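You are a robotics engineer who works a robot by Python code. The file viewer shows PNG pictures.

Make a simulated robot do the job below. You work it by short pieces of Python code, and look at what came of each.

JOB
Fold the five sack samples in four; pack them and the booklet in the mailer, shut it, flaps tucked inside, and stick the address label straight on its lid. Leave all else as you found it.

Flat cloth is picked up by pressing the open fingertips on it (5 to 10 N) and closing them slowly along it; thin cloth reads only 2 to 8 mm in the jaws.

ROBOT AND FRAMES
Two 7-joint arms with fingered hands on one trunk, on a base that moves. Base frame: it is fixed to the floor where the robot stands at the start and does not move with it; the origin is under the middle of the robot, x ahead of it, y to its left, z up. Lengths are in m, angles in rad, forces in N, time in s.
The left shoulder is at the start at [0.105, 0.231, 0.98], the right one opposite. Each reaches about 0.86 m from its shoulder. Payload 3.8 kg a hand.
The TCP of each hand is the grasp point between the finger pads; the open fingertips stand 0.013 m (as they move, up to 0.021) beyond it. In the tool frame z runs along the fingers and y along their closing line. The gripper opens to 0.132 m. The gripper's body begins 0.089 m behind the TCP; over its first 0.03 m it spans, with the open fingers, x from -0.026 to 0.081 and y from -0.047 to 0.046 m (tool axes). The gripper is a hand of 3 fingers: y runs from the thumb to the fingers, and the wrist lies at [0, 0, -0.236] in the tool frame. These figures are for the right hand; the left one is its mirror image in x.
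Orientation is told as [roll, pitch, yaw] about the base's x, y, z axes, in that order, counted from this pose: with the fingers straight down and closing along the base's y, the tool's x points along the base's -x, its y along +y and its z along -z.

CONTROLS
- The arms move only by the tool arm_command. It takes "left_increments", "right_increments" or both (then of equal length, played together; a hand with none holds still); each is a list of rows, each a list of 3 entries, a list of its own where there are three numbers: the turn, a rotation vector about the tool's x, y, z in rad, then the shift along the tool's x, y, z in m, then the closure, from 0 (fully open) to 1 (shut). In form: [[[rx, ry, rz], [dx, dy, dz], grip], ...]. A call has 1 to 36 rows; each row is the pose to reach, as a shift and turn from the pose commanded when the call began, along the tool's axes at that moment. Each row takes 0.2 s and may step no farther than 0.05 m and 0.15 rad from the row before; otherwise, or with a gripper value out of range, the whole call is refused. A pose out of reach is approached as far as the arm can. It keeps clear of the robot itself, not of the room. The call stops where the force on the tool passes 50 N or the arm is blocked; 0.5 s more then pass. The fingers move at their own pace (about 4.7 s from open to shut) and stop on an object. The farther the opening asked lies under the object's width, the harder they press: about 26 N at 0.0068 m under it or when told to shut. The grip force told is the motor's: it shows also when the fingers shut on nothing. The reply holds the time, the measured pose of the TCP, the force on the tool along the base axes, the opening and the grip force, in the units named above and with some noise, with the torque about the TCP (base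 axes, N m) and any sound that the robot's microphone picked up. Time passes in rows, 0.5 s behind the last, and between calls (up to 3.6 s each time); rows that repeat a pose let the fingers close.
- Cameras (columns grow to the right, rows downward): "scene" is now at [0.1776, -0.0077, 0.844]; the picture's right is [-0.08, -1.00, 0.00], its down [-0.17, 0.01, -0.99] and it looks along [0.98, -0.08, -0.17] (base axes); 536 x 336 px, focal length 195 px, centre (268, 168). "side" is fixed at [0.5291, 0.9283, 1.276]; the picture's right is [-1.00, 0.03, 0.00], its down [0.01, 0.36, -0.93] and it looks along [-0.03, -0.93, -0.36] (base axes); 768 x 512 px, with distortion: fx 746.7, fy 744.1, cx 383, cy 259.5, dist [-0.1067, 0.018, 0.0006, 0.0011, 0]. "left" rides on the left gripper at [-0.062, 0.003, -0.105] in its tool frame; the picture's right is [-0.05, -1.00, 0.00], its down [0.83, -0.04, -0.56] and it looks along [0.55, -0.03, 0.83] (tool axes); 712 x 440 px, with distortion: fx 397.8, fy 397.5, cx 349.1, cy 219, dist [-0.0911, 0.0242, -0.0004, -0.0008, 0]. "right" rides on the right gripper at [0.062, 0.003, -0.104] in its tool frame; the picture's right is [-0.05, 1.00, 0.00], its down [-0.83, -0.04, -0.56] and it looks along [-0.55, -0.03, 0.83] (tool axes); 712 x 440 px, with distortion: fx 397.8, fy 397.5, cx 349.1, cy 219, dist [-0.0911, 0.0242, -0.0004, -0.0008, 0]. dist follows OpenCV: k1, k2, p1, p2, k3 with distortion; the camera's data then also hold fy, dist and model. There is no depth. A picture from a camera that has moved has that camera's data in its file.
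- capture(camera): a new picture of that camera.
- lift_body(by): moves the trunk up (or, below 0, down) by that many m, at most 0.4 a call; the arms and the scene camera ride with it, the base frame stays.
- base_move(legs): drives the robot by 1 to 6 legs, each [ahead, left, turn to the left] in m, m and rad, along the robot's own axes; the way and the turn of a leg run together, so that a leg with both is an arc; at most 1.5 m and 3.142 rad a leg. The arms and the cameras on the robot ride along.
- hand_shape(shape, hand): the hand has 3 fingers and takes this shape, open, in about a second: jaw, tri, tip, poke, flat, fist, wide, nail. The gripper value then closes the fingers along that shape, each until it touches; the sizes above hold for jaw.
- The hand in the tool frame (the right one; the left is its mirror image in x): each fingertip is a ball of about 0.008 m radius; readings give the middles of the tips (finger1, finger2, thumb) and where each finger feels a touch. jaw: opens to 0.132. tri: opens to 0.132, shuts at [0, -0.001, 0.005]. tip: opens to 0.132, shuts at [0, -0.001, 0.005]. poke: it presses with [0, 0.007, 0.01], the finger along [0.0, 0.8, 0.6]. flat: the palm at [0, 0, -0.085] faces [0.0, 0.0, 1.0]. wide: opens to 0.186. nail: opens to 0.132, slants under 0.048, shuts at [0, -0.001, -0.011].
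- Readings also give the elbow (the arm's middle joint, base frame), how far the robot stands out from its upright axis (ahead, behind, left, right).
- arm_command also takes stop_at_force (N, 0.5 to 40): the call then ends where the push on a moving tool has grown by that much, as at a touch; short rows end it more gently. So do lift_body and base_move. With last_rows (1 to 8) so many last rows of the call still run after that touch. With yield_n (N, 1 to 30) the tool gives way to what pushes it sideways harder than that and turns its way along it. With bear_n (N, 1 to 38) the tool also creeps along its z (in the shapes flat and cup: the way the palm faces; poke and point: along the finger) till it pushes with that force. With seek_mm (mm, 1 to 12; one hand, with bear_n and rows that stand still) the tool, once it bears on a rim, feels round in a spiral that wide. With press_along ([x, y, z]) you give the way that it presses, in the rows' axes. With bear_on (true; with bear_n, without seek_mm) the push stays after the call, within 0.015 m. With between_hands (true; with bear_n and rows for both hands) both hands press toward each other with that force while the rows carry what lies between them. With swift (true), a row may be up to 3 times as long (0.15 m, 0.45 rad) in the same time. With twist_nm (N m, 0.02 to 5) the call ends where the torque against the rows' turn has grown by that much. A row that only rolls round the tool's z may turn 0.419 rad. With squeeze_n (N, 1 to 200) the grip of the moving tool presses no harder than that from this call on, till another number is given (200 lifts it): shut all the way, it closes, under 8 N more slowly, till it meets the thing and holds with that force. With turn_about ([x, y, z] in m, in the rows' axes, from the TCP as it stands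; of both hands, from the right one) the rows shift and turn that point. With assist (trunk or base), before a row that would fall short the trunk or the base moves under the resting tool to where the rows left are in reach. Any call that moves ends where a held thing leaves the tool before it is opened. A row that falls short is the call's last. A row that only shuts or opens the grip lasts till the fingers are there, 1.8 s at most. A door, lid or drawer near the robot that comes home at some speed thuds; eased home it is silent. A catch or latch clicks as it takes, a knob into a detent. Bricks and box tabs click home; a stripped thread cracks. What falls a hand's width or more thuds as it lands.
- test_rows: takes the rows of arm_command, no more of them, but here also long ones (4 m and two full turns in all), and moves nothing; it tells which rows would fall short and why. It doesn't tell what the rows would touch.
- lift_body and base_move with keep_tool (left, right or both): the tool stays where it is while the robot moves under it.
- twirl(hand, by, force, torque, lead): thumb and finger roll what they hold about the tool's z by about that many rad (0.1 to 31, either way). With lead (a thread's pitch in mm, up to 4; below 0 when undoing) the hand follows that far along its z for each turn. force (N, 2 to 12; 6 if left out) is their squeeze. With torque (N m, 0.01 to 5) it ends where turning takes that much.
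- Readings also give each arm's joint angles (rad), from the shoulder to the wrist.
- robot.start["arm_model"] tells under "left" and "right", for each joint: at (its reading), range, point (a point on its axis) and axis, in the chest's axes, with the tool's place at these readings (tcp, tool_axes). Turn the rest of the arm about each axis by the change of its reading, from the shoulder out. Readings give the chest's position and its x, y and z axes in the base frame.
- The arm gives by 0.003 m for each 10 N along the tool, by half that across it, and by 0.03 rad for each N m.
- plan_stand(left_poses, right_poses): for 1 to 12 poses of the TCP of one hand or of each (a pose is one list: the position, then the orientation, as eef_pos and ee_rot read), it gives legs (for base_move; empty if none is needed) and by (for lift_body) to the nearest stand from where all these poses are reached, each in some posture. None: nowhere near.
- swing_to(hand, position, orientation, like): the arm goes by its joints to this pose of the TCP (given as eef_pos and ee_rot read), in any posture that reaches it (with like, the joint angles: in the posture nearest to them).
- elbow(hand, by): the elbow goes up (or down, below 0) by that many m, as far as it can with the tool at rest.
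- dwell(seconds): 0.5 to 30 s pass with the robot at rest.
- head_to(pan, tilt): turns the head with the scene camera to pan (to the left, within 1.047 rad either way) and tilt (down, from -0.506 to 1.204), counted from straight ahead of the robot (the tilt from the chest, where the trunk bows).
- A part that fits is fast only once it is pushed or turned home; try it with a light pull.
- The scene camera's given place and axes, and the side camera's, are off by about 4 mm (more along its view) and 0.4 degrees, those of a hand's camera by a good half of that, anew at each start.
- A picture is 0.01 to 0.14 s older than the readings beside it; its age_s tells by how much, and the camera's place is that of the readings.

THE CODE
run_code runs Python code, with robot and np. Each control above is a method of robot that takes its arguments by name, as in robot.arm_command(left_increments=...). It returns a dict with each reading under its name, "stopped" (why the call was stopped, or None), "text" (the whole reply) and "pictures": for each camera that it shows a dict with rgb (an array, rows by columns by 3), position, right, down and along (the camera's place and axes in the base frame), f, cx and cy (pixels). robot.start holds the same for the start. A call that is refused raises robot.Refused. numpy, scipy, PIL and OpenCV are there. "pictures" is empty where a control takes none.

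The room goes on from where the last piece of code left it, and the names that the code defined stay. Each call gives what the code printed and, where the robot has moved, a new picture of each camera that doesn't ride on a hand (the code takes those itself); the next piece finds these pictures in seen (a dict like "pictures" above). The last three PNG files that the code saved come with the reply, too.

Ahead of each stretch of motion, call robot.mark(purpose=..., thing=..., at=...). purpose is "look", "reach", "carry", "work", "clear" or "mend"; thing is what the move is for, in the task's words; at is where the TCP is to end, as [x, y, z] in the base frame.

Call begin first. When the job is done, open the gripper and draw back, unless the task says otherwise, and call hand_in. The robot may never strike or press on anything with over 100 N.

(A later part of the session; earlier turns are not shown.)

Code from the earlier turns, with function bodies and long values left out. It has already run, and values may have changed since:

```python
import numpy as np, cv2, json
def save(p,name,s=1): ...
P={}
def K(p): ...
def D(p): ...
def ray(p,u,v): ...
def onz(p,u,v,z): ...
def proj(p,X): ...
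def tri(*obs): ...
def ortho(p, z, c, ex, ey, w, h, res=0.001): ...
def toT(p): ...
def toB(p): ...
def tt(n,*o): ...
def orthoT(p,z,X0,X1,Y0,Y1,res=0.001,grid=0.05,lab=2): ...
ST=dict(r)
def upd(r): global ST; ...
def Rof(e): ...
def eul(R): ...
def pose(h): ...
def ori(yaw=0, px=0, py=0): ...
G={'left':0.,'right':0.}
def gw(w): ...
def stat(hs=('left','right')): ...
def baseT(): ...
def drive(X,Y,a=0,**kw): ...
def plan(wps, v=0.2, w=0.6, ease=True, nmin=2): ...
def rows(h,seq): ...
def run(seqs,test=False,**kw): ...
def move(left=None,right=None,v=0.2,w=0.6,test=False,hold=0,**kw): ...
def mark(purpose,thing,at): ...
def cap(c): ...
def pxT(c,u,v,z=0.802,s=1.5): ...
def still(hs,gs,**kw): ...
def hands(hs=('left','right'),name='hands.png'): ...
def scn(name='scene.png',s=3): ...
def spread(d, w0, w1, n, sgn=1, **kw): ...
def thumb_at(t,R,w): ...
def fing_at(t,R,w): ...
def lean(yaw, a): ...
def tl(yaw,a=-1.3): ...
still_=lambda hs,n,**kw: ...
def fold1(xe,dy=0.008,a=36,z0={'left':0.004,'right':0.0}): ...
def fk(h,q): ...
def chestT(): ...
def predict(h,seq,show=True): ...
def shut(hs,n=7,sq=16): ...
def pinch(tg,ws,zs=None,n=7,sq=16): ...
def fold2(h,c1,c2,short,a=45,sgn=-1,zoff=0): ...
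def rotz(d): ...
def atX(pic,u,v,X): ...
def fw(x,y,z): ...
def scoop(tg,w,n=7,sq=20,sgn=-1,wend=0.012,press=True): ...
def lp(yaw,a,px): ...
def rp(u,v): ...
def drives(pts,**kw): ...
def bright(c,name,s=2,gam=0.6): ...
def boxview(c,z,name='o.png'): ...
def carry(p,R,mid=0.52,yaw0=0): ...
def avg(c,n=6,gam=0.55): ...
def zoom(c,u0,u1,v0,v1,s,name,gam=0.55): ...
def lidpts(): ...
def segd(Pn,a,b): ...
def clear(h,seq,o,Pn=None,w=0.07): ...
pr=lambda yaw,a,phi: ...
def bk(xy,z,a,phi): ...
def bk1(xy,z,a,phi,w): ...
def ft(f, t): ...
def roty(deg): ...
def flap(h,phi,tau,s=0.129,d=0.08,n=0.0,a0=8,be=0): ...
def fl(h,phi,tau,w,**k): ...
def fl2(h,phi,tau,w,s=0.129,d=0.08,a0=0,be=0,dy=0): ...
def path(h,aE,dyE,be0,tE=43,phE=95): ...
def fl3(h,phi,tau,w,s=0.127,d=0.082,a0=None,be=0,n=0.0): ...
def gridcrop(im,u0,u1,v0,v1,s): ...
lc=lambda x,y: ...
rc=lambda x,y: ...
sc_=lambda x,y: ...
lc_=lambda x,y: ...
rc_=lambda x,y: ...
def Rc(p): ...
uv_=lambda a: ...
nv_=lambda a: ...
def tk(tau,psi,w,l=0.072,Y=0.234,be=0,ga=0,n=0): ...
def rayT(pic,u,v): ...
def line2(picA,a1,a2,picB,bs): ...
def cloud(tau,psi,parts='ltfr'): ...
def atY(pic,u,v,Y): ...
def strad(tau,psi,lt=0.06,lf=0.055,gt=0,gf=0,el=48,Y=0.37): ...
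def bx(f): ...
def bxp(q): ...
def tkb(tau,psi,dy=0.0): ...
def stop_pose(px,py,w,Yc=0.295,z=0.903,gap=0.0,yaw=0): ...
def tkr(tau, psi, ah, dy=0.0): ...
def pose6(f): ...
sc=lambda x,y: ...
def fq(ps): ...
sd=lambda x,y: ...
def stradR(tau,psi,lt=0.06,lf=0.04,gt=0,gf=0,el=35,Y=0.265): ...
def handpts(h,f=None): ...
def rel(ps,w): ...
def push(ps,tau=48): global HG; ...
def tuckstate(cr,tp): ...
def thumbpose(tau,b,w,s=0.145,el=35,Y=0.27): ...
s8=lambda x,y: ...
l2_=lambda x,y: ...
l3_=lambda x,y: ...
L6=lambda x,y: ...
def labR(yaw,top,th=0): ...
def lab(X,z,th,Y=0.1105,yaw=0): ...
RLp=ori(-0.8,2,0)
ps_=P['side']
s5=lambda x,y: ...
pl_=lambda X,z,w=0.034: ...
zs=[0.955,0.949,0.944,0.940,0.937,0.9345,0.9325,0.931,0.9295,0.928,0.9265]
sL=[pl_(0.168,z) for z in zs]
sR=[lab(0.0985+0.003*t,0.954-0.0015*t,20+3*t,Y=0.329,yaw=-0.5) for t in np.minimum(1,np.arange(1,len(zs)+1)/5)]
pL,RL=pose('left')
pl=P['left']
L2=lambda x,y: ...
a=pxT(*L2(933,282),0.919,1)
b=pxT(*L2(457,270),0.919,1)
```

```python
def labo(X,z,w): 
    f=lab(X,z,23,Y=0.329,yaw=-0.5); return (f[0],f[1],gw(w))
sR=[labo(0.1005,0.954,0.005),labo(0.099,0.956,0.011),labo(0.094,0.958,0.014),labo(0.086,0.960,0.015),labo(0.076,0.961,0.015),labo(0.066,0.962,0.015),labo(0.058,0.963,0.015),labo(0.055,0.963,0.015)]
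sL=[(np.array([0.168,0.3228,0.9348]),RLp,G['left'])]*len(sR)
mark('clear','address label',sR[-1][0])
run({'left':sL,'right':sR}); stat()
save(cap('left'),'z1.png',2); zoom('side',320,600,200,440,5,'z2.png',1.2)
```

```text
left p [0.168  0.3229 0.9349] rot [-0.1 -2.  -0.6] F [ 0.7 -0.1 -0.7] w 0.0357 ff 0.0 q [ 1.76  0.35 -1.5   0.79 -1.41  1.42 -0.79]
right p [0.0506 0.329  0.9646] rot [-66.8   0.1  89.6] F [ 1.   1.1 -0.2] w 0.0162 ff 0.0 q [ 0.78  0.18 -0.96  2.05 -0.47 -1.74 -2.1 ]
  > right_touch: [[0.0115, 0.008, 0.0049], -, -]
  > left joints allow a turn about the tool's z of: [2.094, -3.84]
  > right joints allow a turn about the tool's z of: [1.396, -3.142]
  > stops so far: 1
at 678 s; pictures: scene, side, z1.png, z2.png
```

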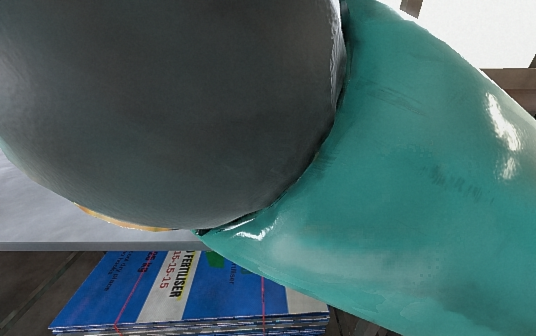

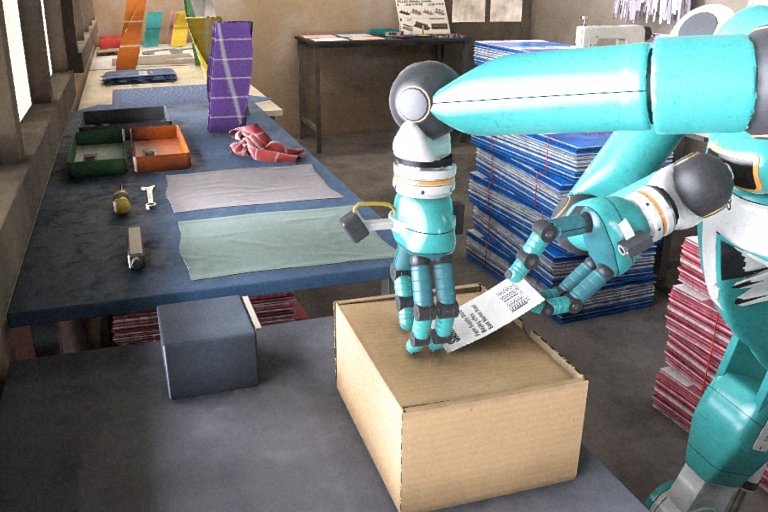

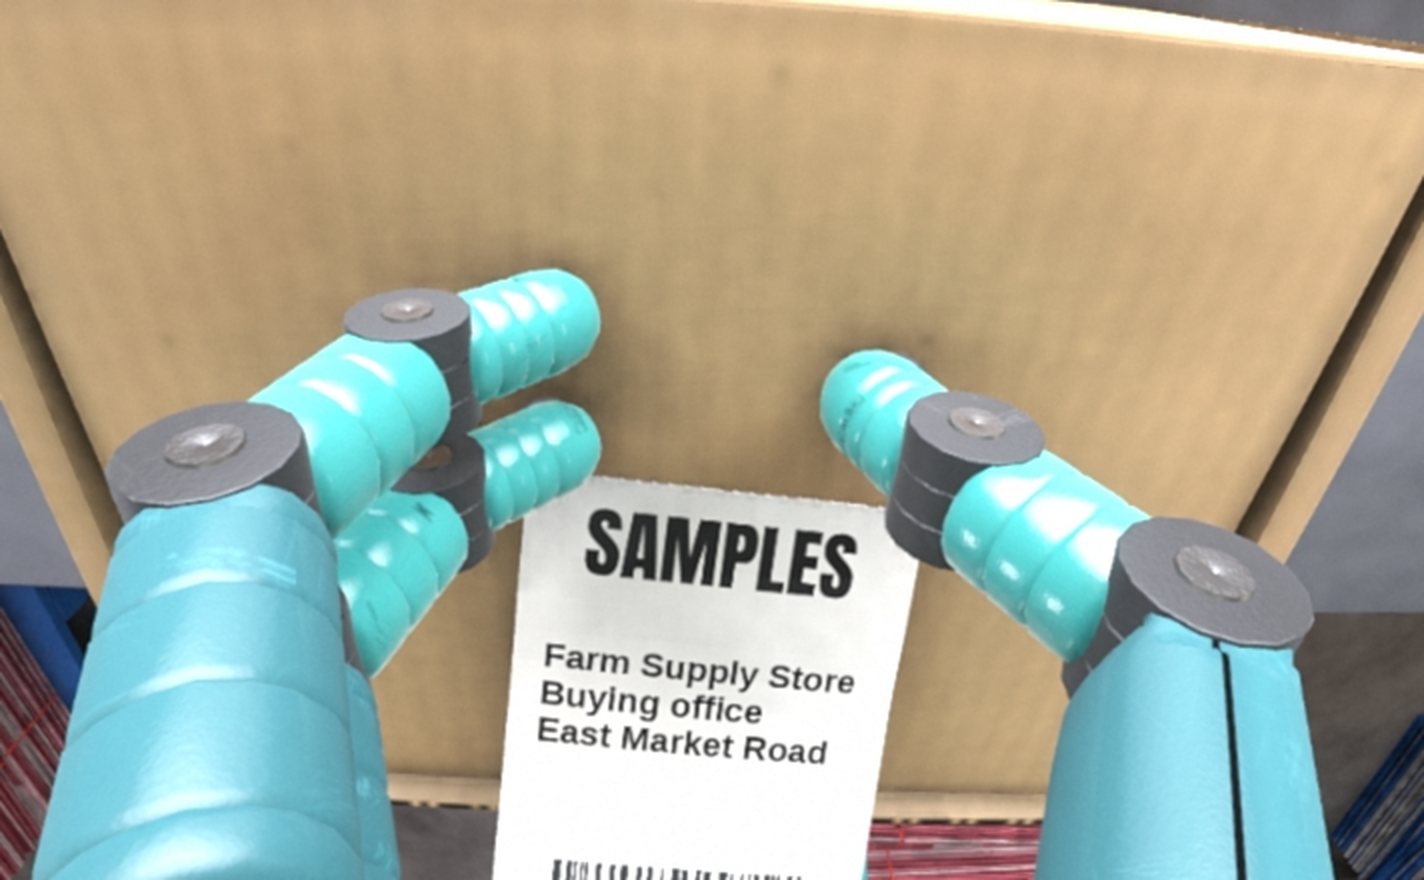

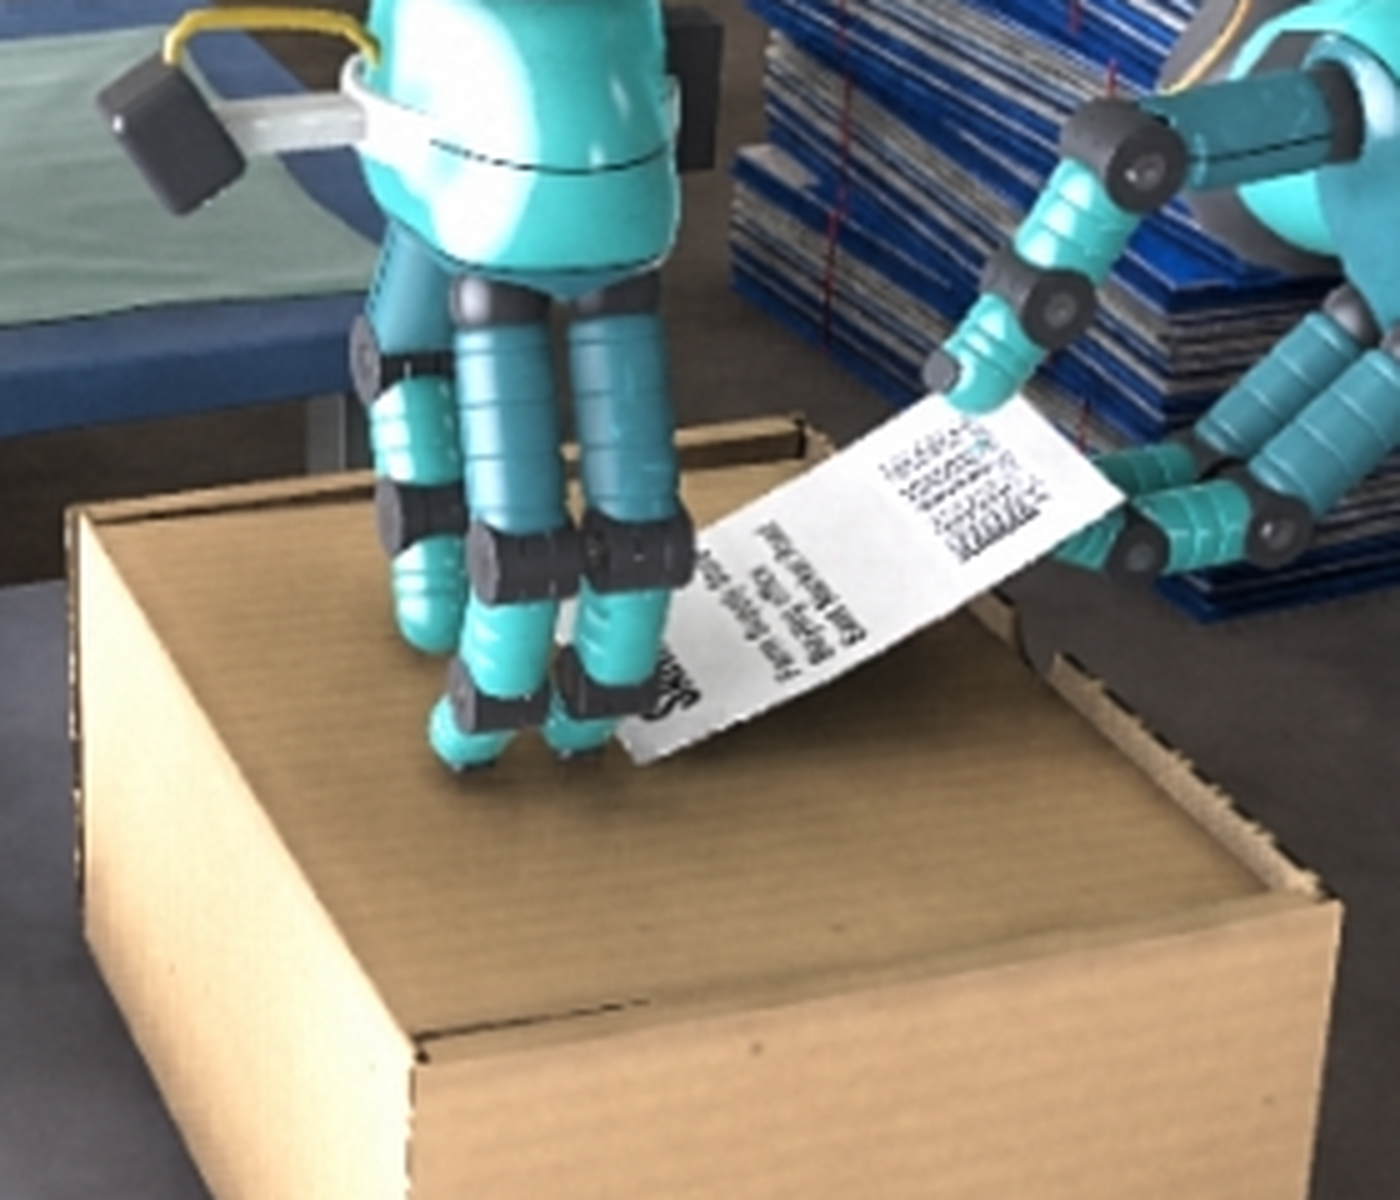

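```python
save(cap('right'),'z1.png',2)
pl=P['left']; ps_=P['side']; L2=lambda x,y:(pl,x/2-0.25,y/2-0.25); s5=lambda x,y:(ps_,320+x/5-0.4,200+y/5-0.4)
a=pxT(*L2(885,505),0.918,1); b=pxT(*L2(600,475),0.918,1); print(a,b,np.degrees(np.arctan2(-(b-a)[0],(b-a)[1])))
print(pxT(*s5(638,766),0.916,1))
```

```text
[0.1367 0.2855 0.918 ] [0.1416 0.3404 0.918 ] -5.10810681034121
[0.1497 0.3562 0.916 ]
at 678 s; pictures: z1.png
```

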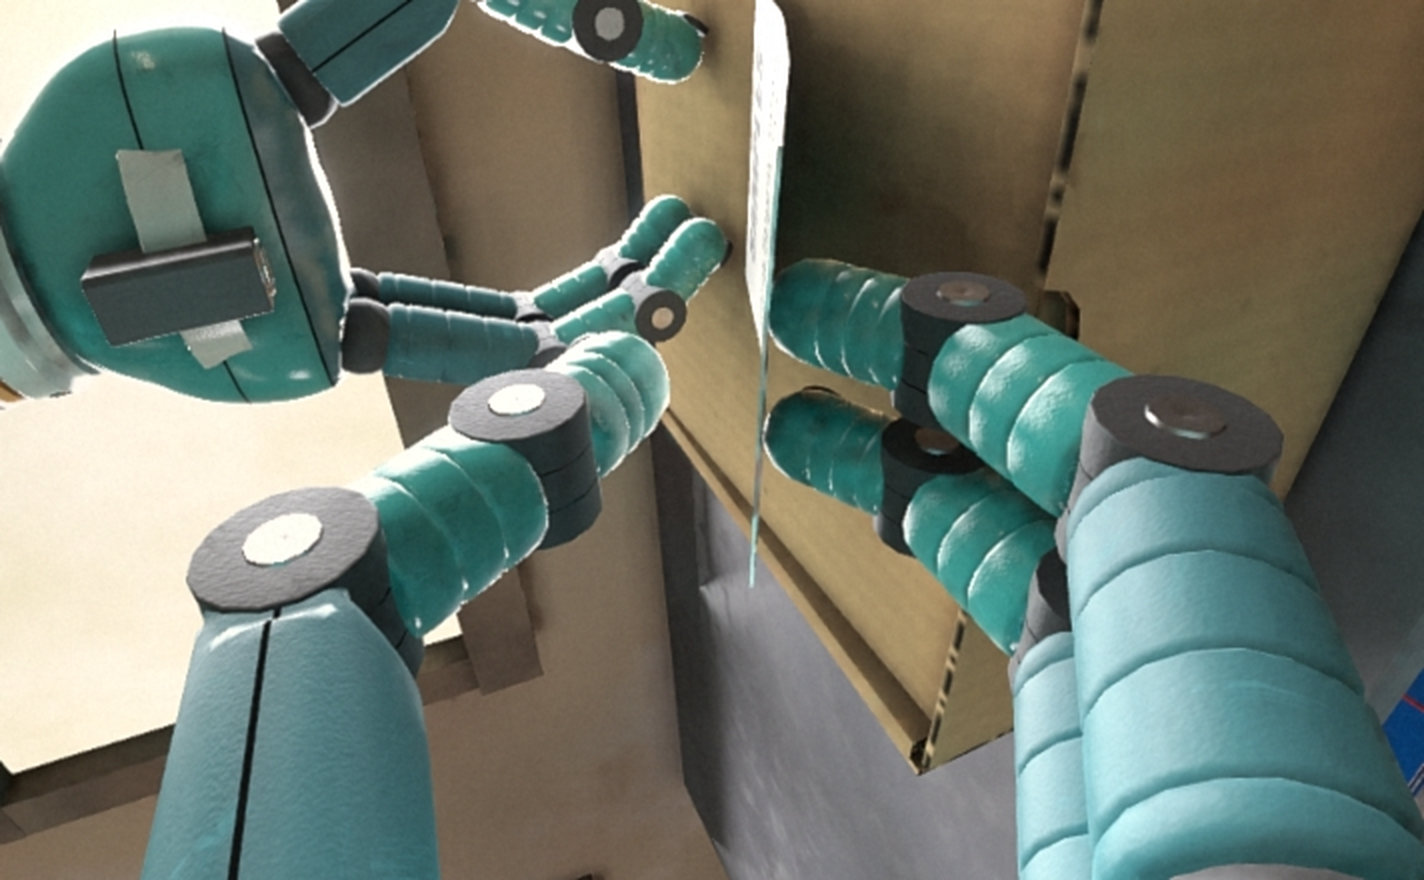

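```python
def labo(X,z,w,th=23,Y=0.329,yaw=-0.5): 
    f=lab(X,z,th,Y=Y,yaw=yaw); return (f[0],f[1],gw(w))
mark('mend','address label',lab(0.099,0.965,22,Y=0.326)[0])
sR=[labo(0.055,0.963,w) for w in (0.011,0.007,0.003,0,0,0)]
sL=[(np.array([0.168+0.008*t,0.3228,0.935+0.04*t]),RLp,G['left']) for t in (0.15,0.4,0.7,0.9,1,1)]
run({'left':sL,'right':sR},squeeze_n=6)
move(right=[labo(0.058,0.975,0,21),labo(0.08,0.976,0,21,0.327,2.0),labo(0.098,0.968,0,22,0.326,3.6)],v=0.05,w=0.3,hold=1); stat()
save(cap('left'),'z1.png',2); zoom('side',320,600,200,440,5,'z2.png',1.2)
```

```text
left p [0.176  0.3228 0.975 ] rot [-0.2 -2.  -0.6] F [ 1.  -0.1 -0.9] w 0.0357 ff 0.0 q [ 1.82  0.33 -1.47  0.71 -1.38  1.49 -0.85]
right p [0.0946 0.3254 0.9705] rot [-68.   -0.4  93.4] F [ 0.7  1.3 -0.3] w 0.0045 ff 6.4 q [ 0.82  0.24 -0.89  1.99 -0.36 -1.57 -2.1 ]
  > right_touch: [[0.012, 0.0017, 0.003], [-0.0107, 0.0004, 0.003], [-0.0009, 0.001, 0.003]]
  > right joints allow a turn about the tool's z of: [1.396, -2.967]
  > stops so far: 1
at 681 s; pictures: scene, side, z1.png, z2.png
```

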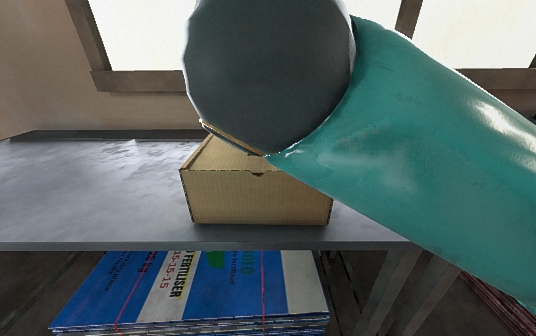

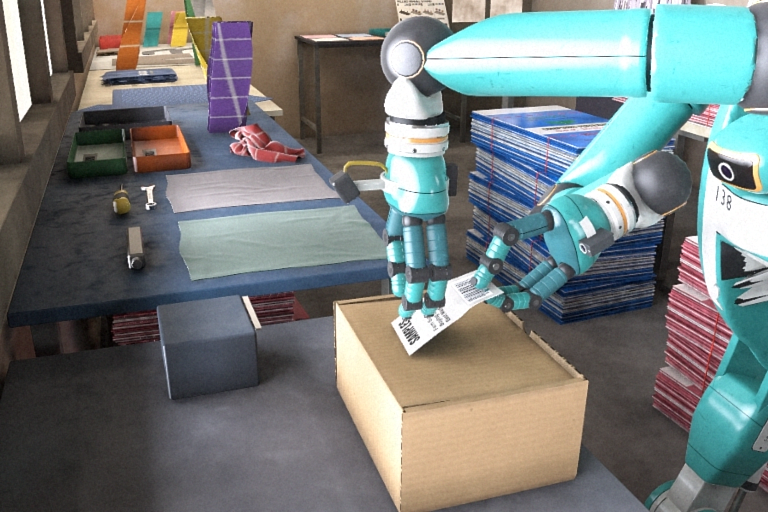

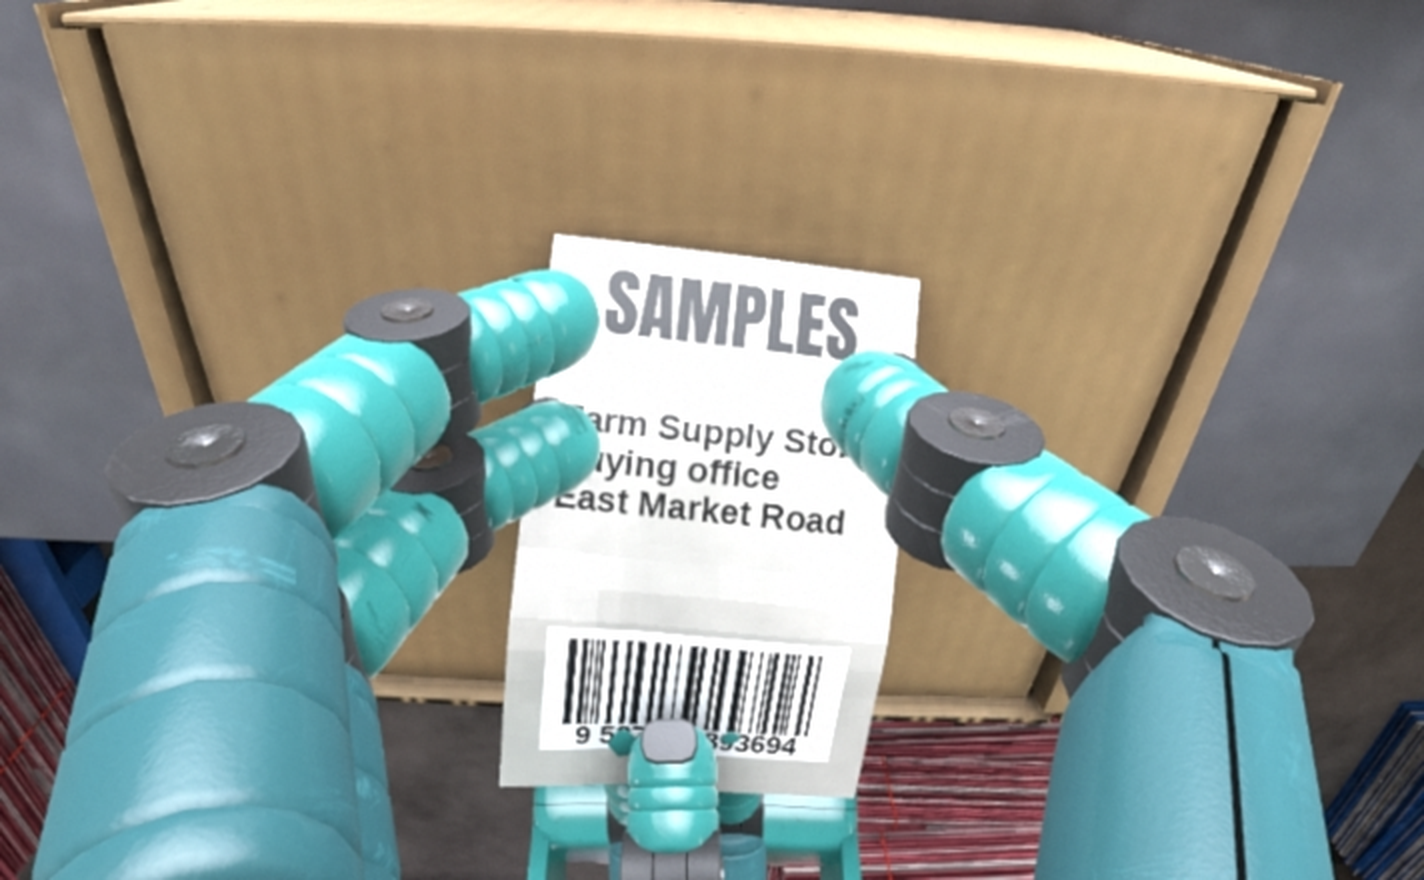

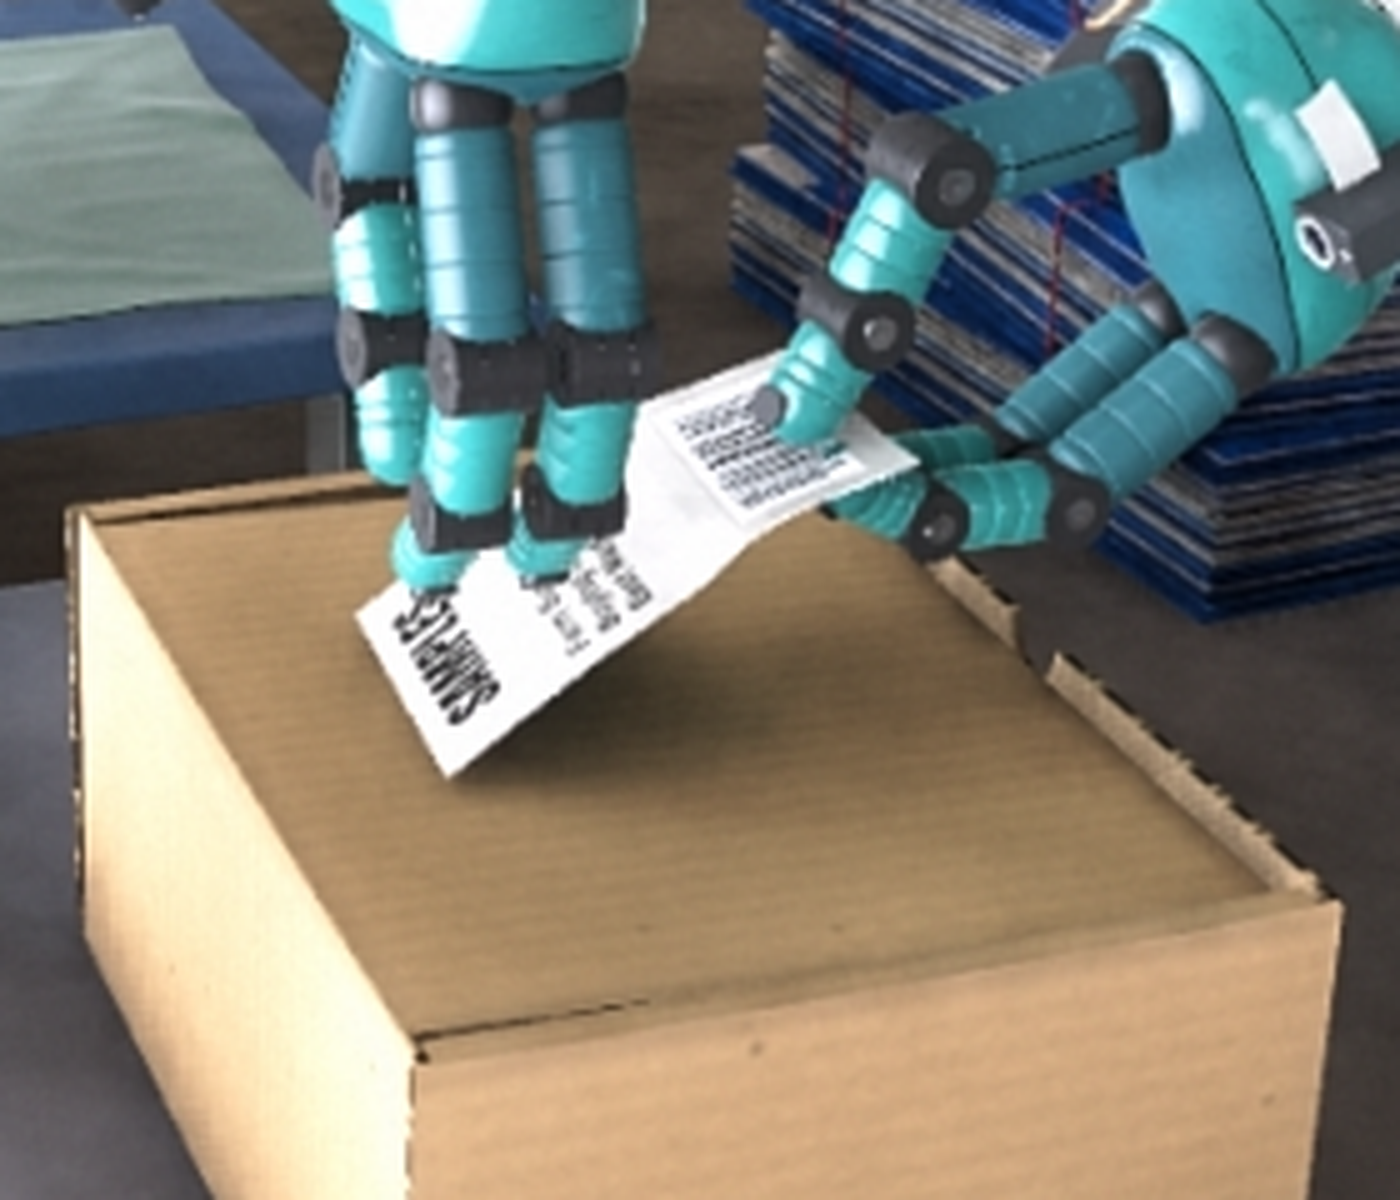

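```python
def meas(fr,fl,sfr,sfl):
    pl=P['left']; ps_=P['side']; L2=lambda x,y:(pl,x/2-0.25,y/2-0.25); s5=lambda x,y:(ps_,320+x/5-0.4,200+y/5-0.4)
    a=tt('far right',L2(*fr),s5(*sfr)); b=tt('far left',L2(*fl),s5(*sfl)); print('tri yaw',np.degrees(np.arctan2(-(b-a)[0],(b-a)[1])))
    z=(a[2]+b[2])/2; a=pxT(*L2(*fr),z,1); b=pxT(*L2(*fl),z,1); print(a,b,np.linalg.norm(a-b),np.degrees(np.arctan2(-(b-a)[0],(b-a)[1])))
meas((920,280),(555,234),(354,615),(449,778))
pl=P['left']; L2=lambda x,y:(pl,x/2-0.25,y/2-0.25)
a=pxT(*L2(1280,96),0.92,1); b=pxT(*L2(102,26),0.92,1); print('lid back',a,b,np.degrees(np.arctan2(-(b-a)[0],(b-a)[1])))
a=pxT(*L2(1341,85),0.919,1); b=pxT(*L2(1165,508),0.919,1); print('right wall',a,b,np.degrees(np.arctan2((a-b)[1],(a-b)[0])))
a=pxT(*L2(37,5),0.919,1); b=pxT(*L2(160,410),0.919,1); print('left wall',a,b,np.degrees(np.arctan2((a-b)[1],(a-b)[0])))
print('near corners',pxT(*L2(500,785),0.977,1),pxT(*L2(855,797),0.977,1))
save(cap('right'),'z1.png',2)
```

```text
far right [0.1788 0.2736 0.9173] [0.003, 0.003]
far left [0.186  0.352  0.9186] [0.0029, 0.0029]
tri yaw -5.2764666869795915
[0.1759 0.2741 0.9179] [0.1829 0.3527 0.9179] 0.078919271356425 -5.045643833436396
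lid back [0.219  0.2086 0.92  ] [0.2222 0.4369 0.92  ] -0.7946860457498972
right wall [0.2219 0.1958 0.919 ] [0.1173 0.1969 0.919 ] -0.5757788154999454
left wall [0.2256 0.4492 0.919 ] [0.1374 0.4516 0.919 ] -1.5321264710785893
near corners [0.0799 0.3618 0.977 ] [0.0782 0.284  0.977 ]
at 681 s; pictures: z1.png
```

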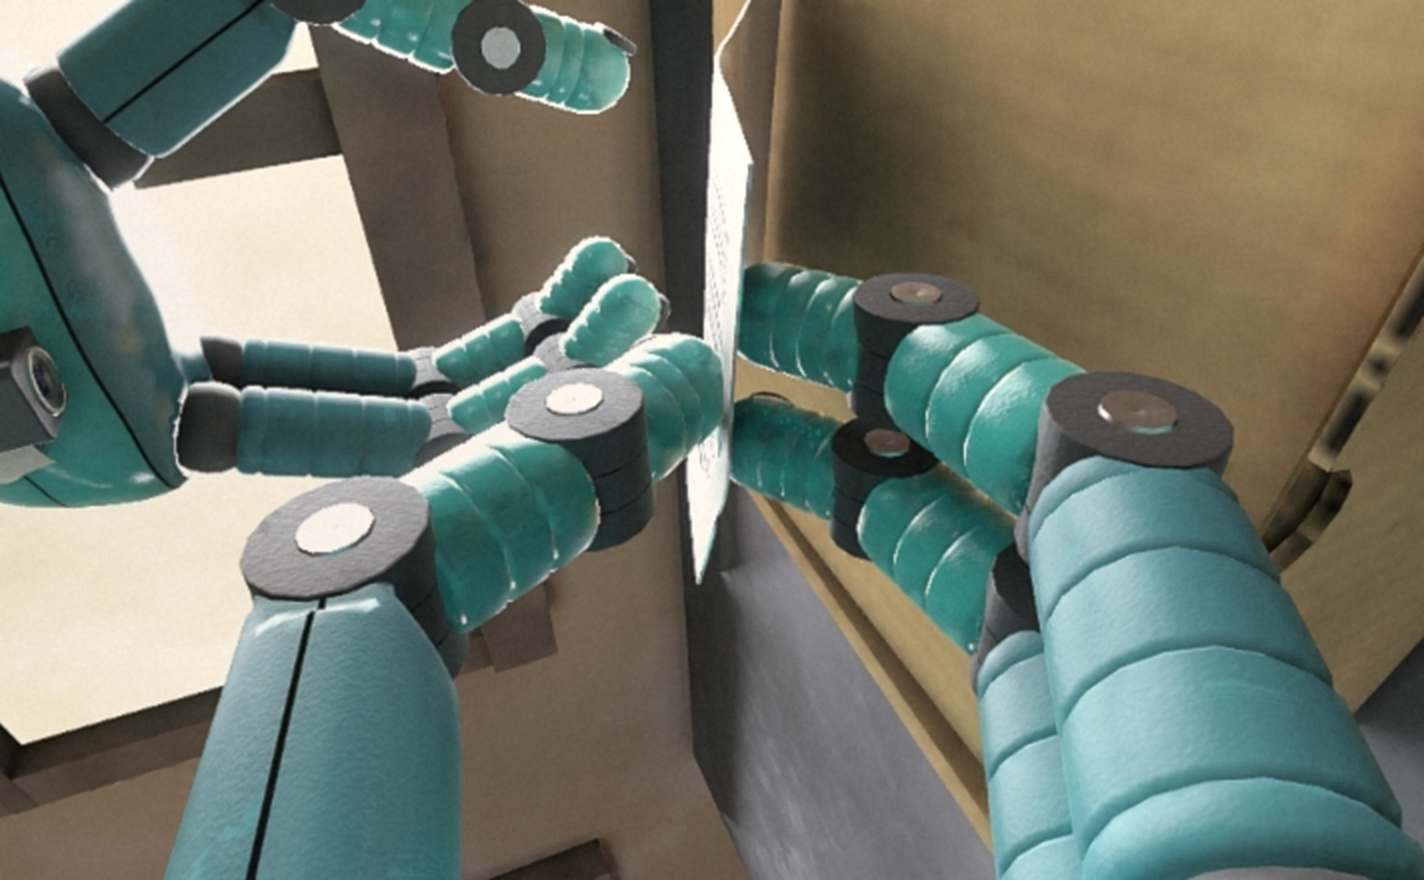

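```python
move(right=[labo(0.097,0.973,0,18,0.3265,4.2),labo(0.096,0.973,0,18,0.3275,7.6)],v=0.04,w=0.25,hold=1); stat(['right'])
save(cap('left'),'z1.png',2); zoom('side',320,600,200,440,5,'z2.png',1.2)
```

```text
right p [0.0918 0.327  0.9739] rot [-71.9   0.3  97.7] F [ 1.2  1.4 -0.2] w 0.0045 ff 6.2 q [ 0.8   0.3  -0.92  2.03 -0.38 -1.48 -2.09]
  > right_touch: [[0.0112, 0.0023, 0.0032], [-0.0103, 0.0012, 0.0029], [-0.0006, 0.0018, 0.003]]
  > right joints allow a turn about the tool's z of: [1.571, -2.967]
  > stops so far: 1
at 682 s; pictures: scene, side, z1.png, z2.png
```

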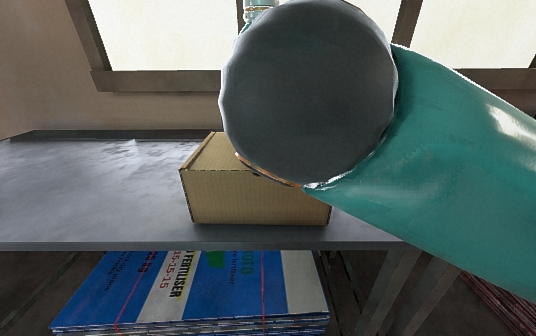

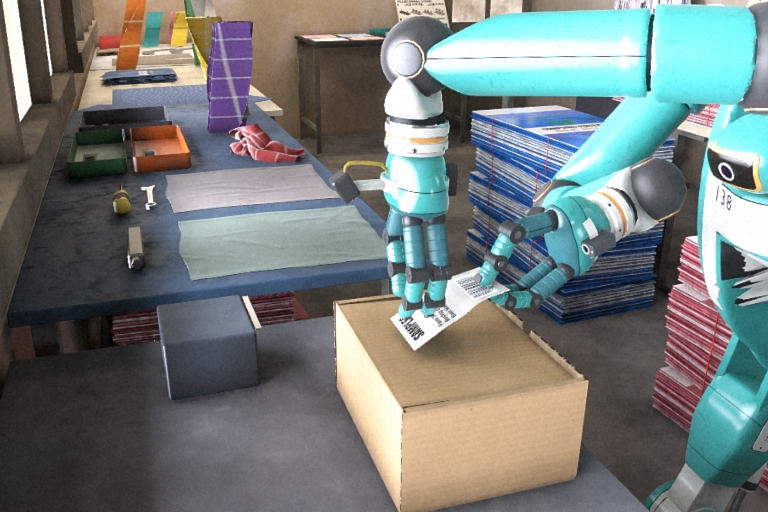

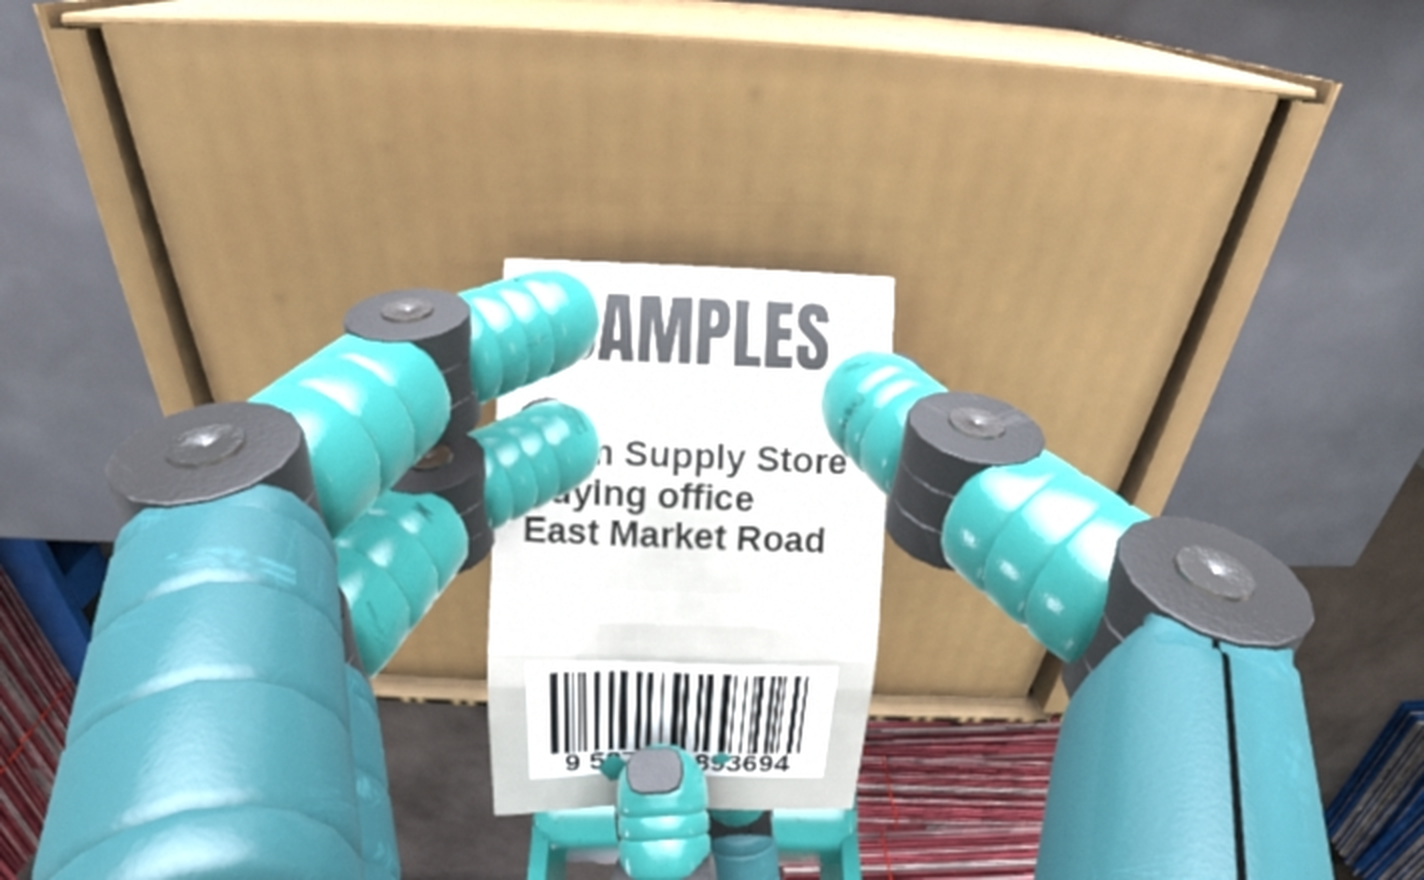

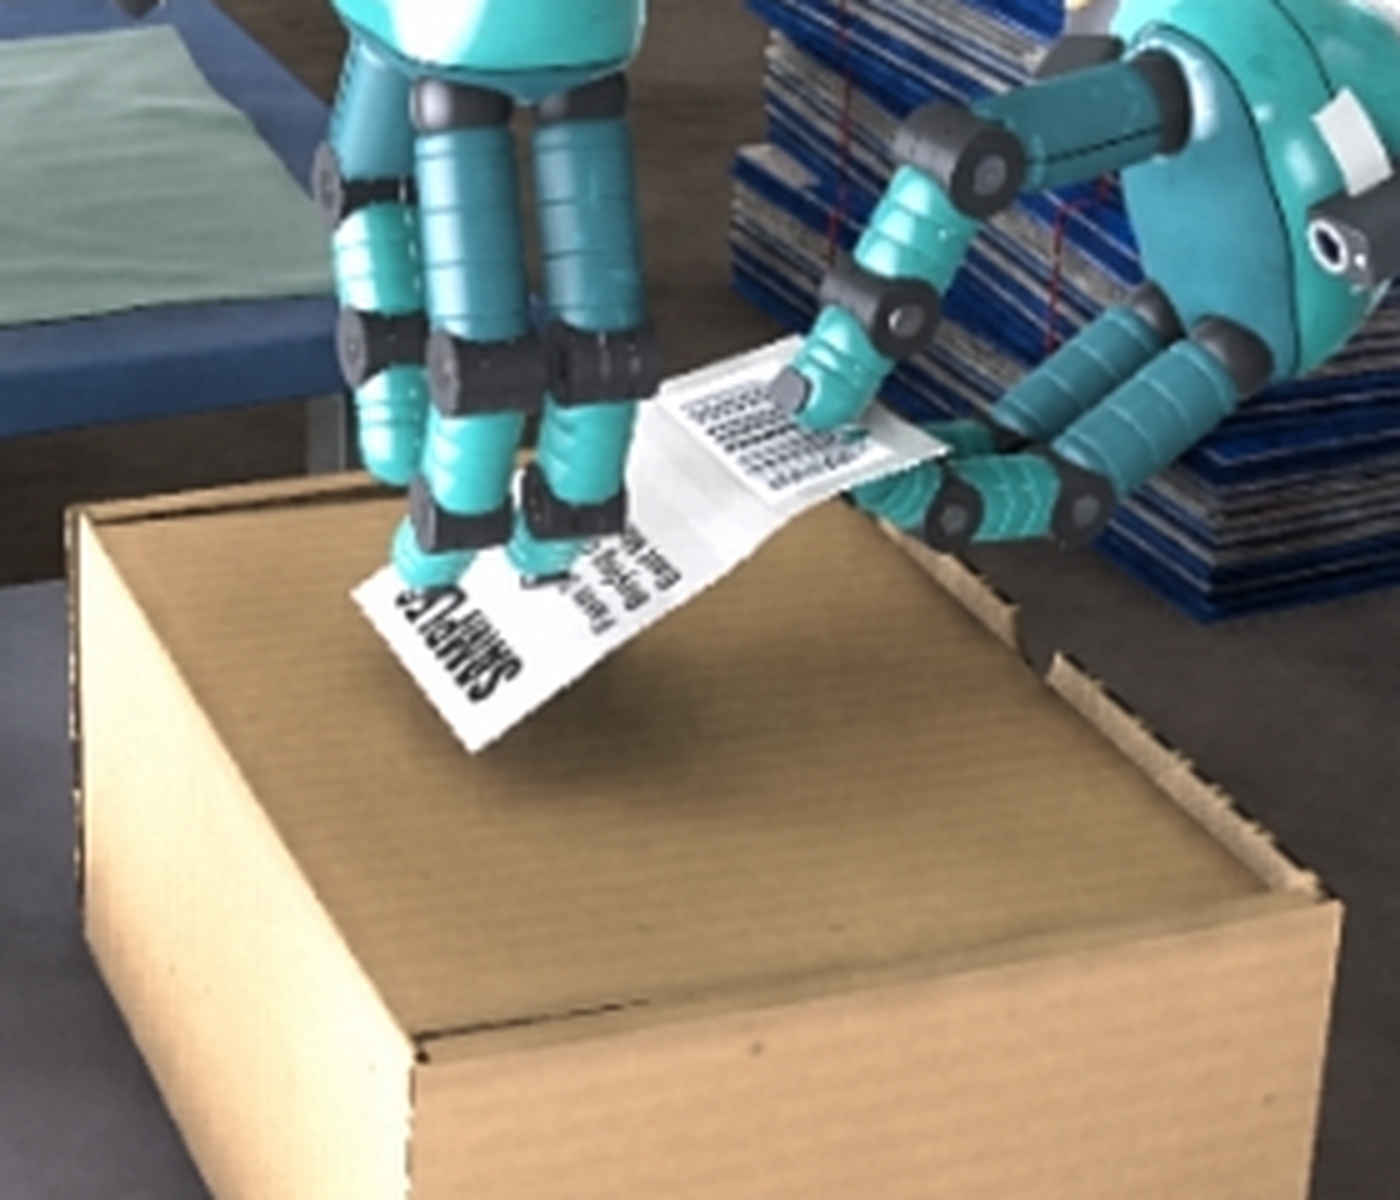

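```python
meas((895,277),(505,258),(350,594),(473,753))
YW=6.7
mark('carry','address label',labo(0.095,0.951,0)[0])
move(right=[labo(0.103,0.967,0,19,0.329,YW),labo(0.098,0.958,0,22,0.329,YW),labo(0.0945,0.951,0,25,0.329,YW)],
     left=[(np.array([0.173,0.3228,0.968]),RLp,G['left']),(np.array([0.170,0.3228,0.958]),RLp,G['left']),(np.array([0.169,0.3228,0.950]),RLp,G['left'])],v=0.035,w=0.25,hold=1); stat()
save(cap('left'),'z1.png',2); zoom('side',320,600,200,440,5,'z2.png',1.2)
```

```text
far right [0.1825 0.2816 0.9267] [0.003, 0.003]
far left [0.1841 0.3603 0.9283] [0.0031, 0.0031]
tri yaw -1.1608470277596425
[0.1796 0.2822 0.9275] [0.1805 0.3613 0.9275] 0.07910312287876968 -0.6539425658356304
left p [0.1688 0.3236 0.9496] rot [ 0.4 -2.  -1.1] F [ 0.9  0.2 -0.8] w 0.0357 ff 0.0 q [ 1.78  0.35 -1.49  0.78 -1.4   1.45 -0.8 ]
right p [0.0898 0.3293 0.9528] rot [-64.9   0.   96.5] F [1.2 1.4 0.2] w 0.0045 ff 5.9 q [ 0.81  0.27 -0.89  2.   -0.29 -1.54 -2.12]
  > right_touch: [[0.0126, 0.0017, 0.0032], [-0.0101, 0.0015, 0.0032], [0.0003, 0.0004, 0.0036]]
  > left joints allow a turn about the tool's z of: [2.094, -3.84]
  > right joints allow a turn about the tool's z of: [1.396, -2.967]
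  > stops so far: 1
at 684 s; pictures: scene, side, z1.png, z2.png
```

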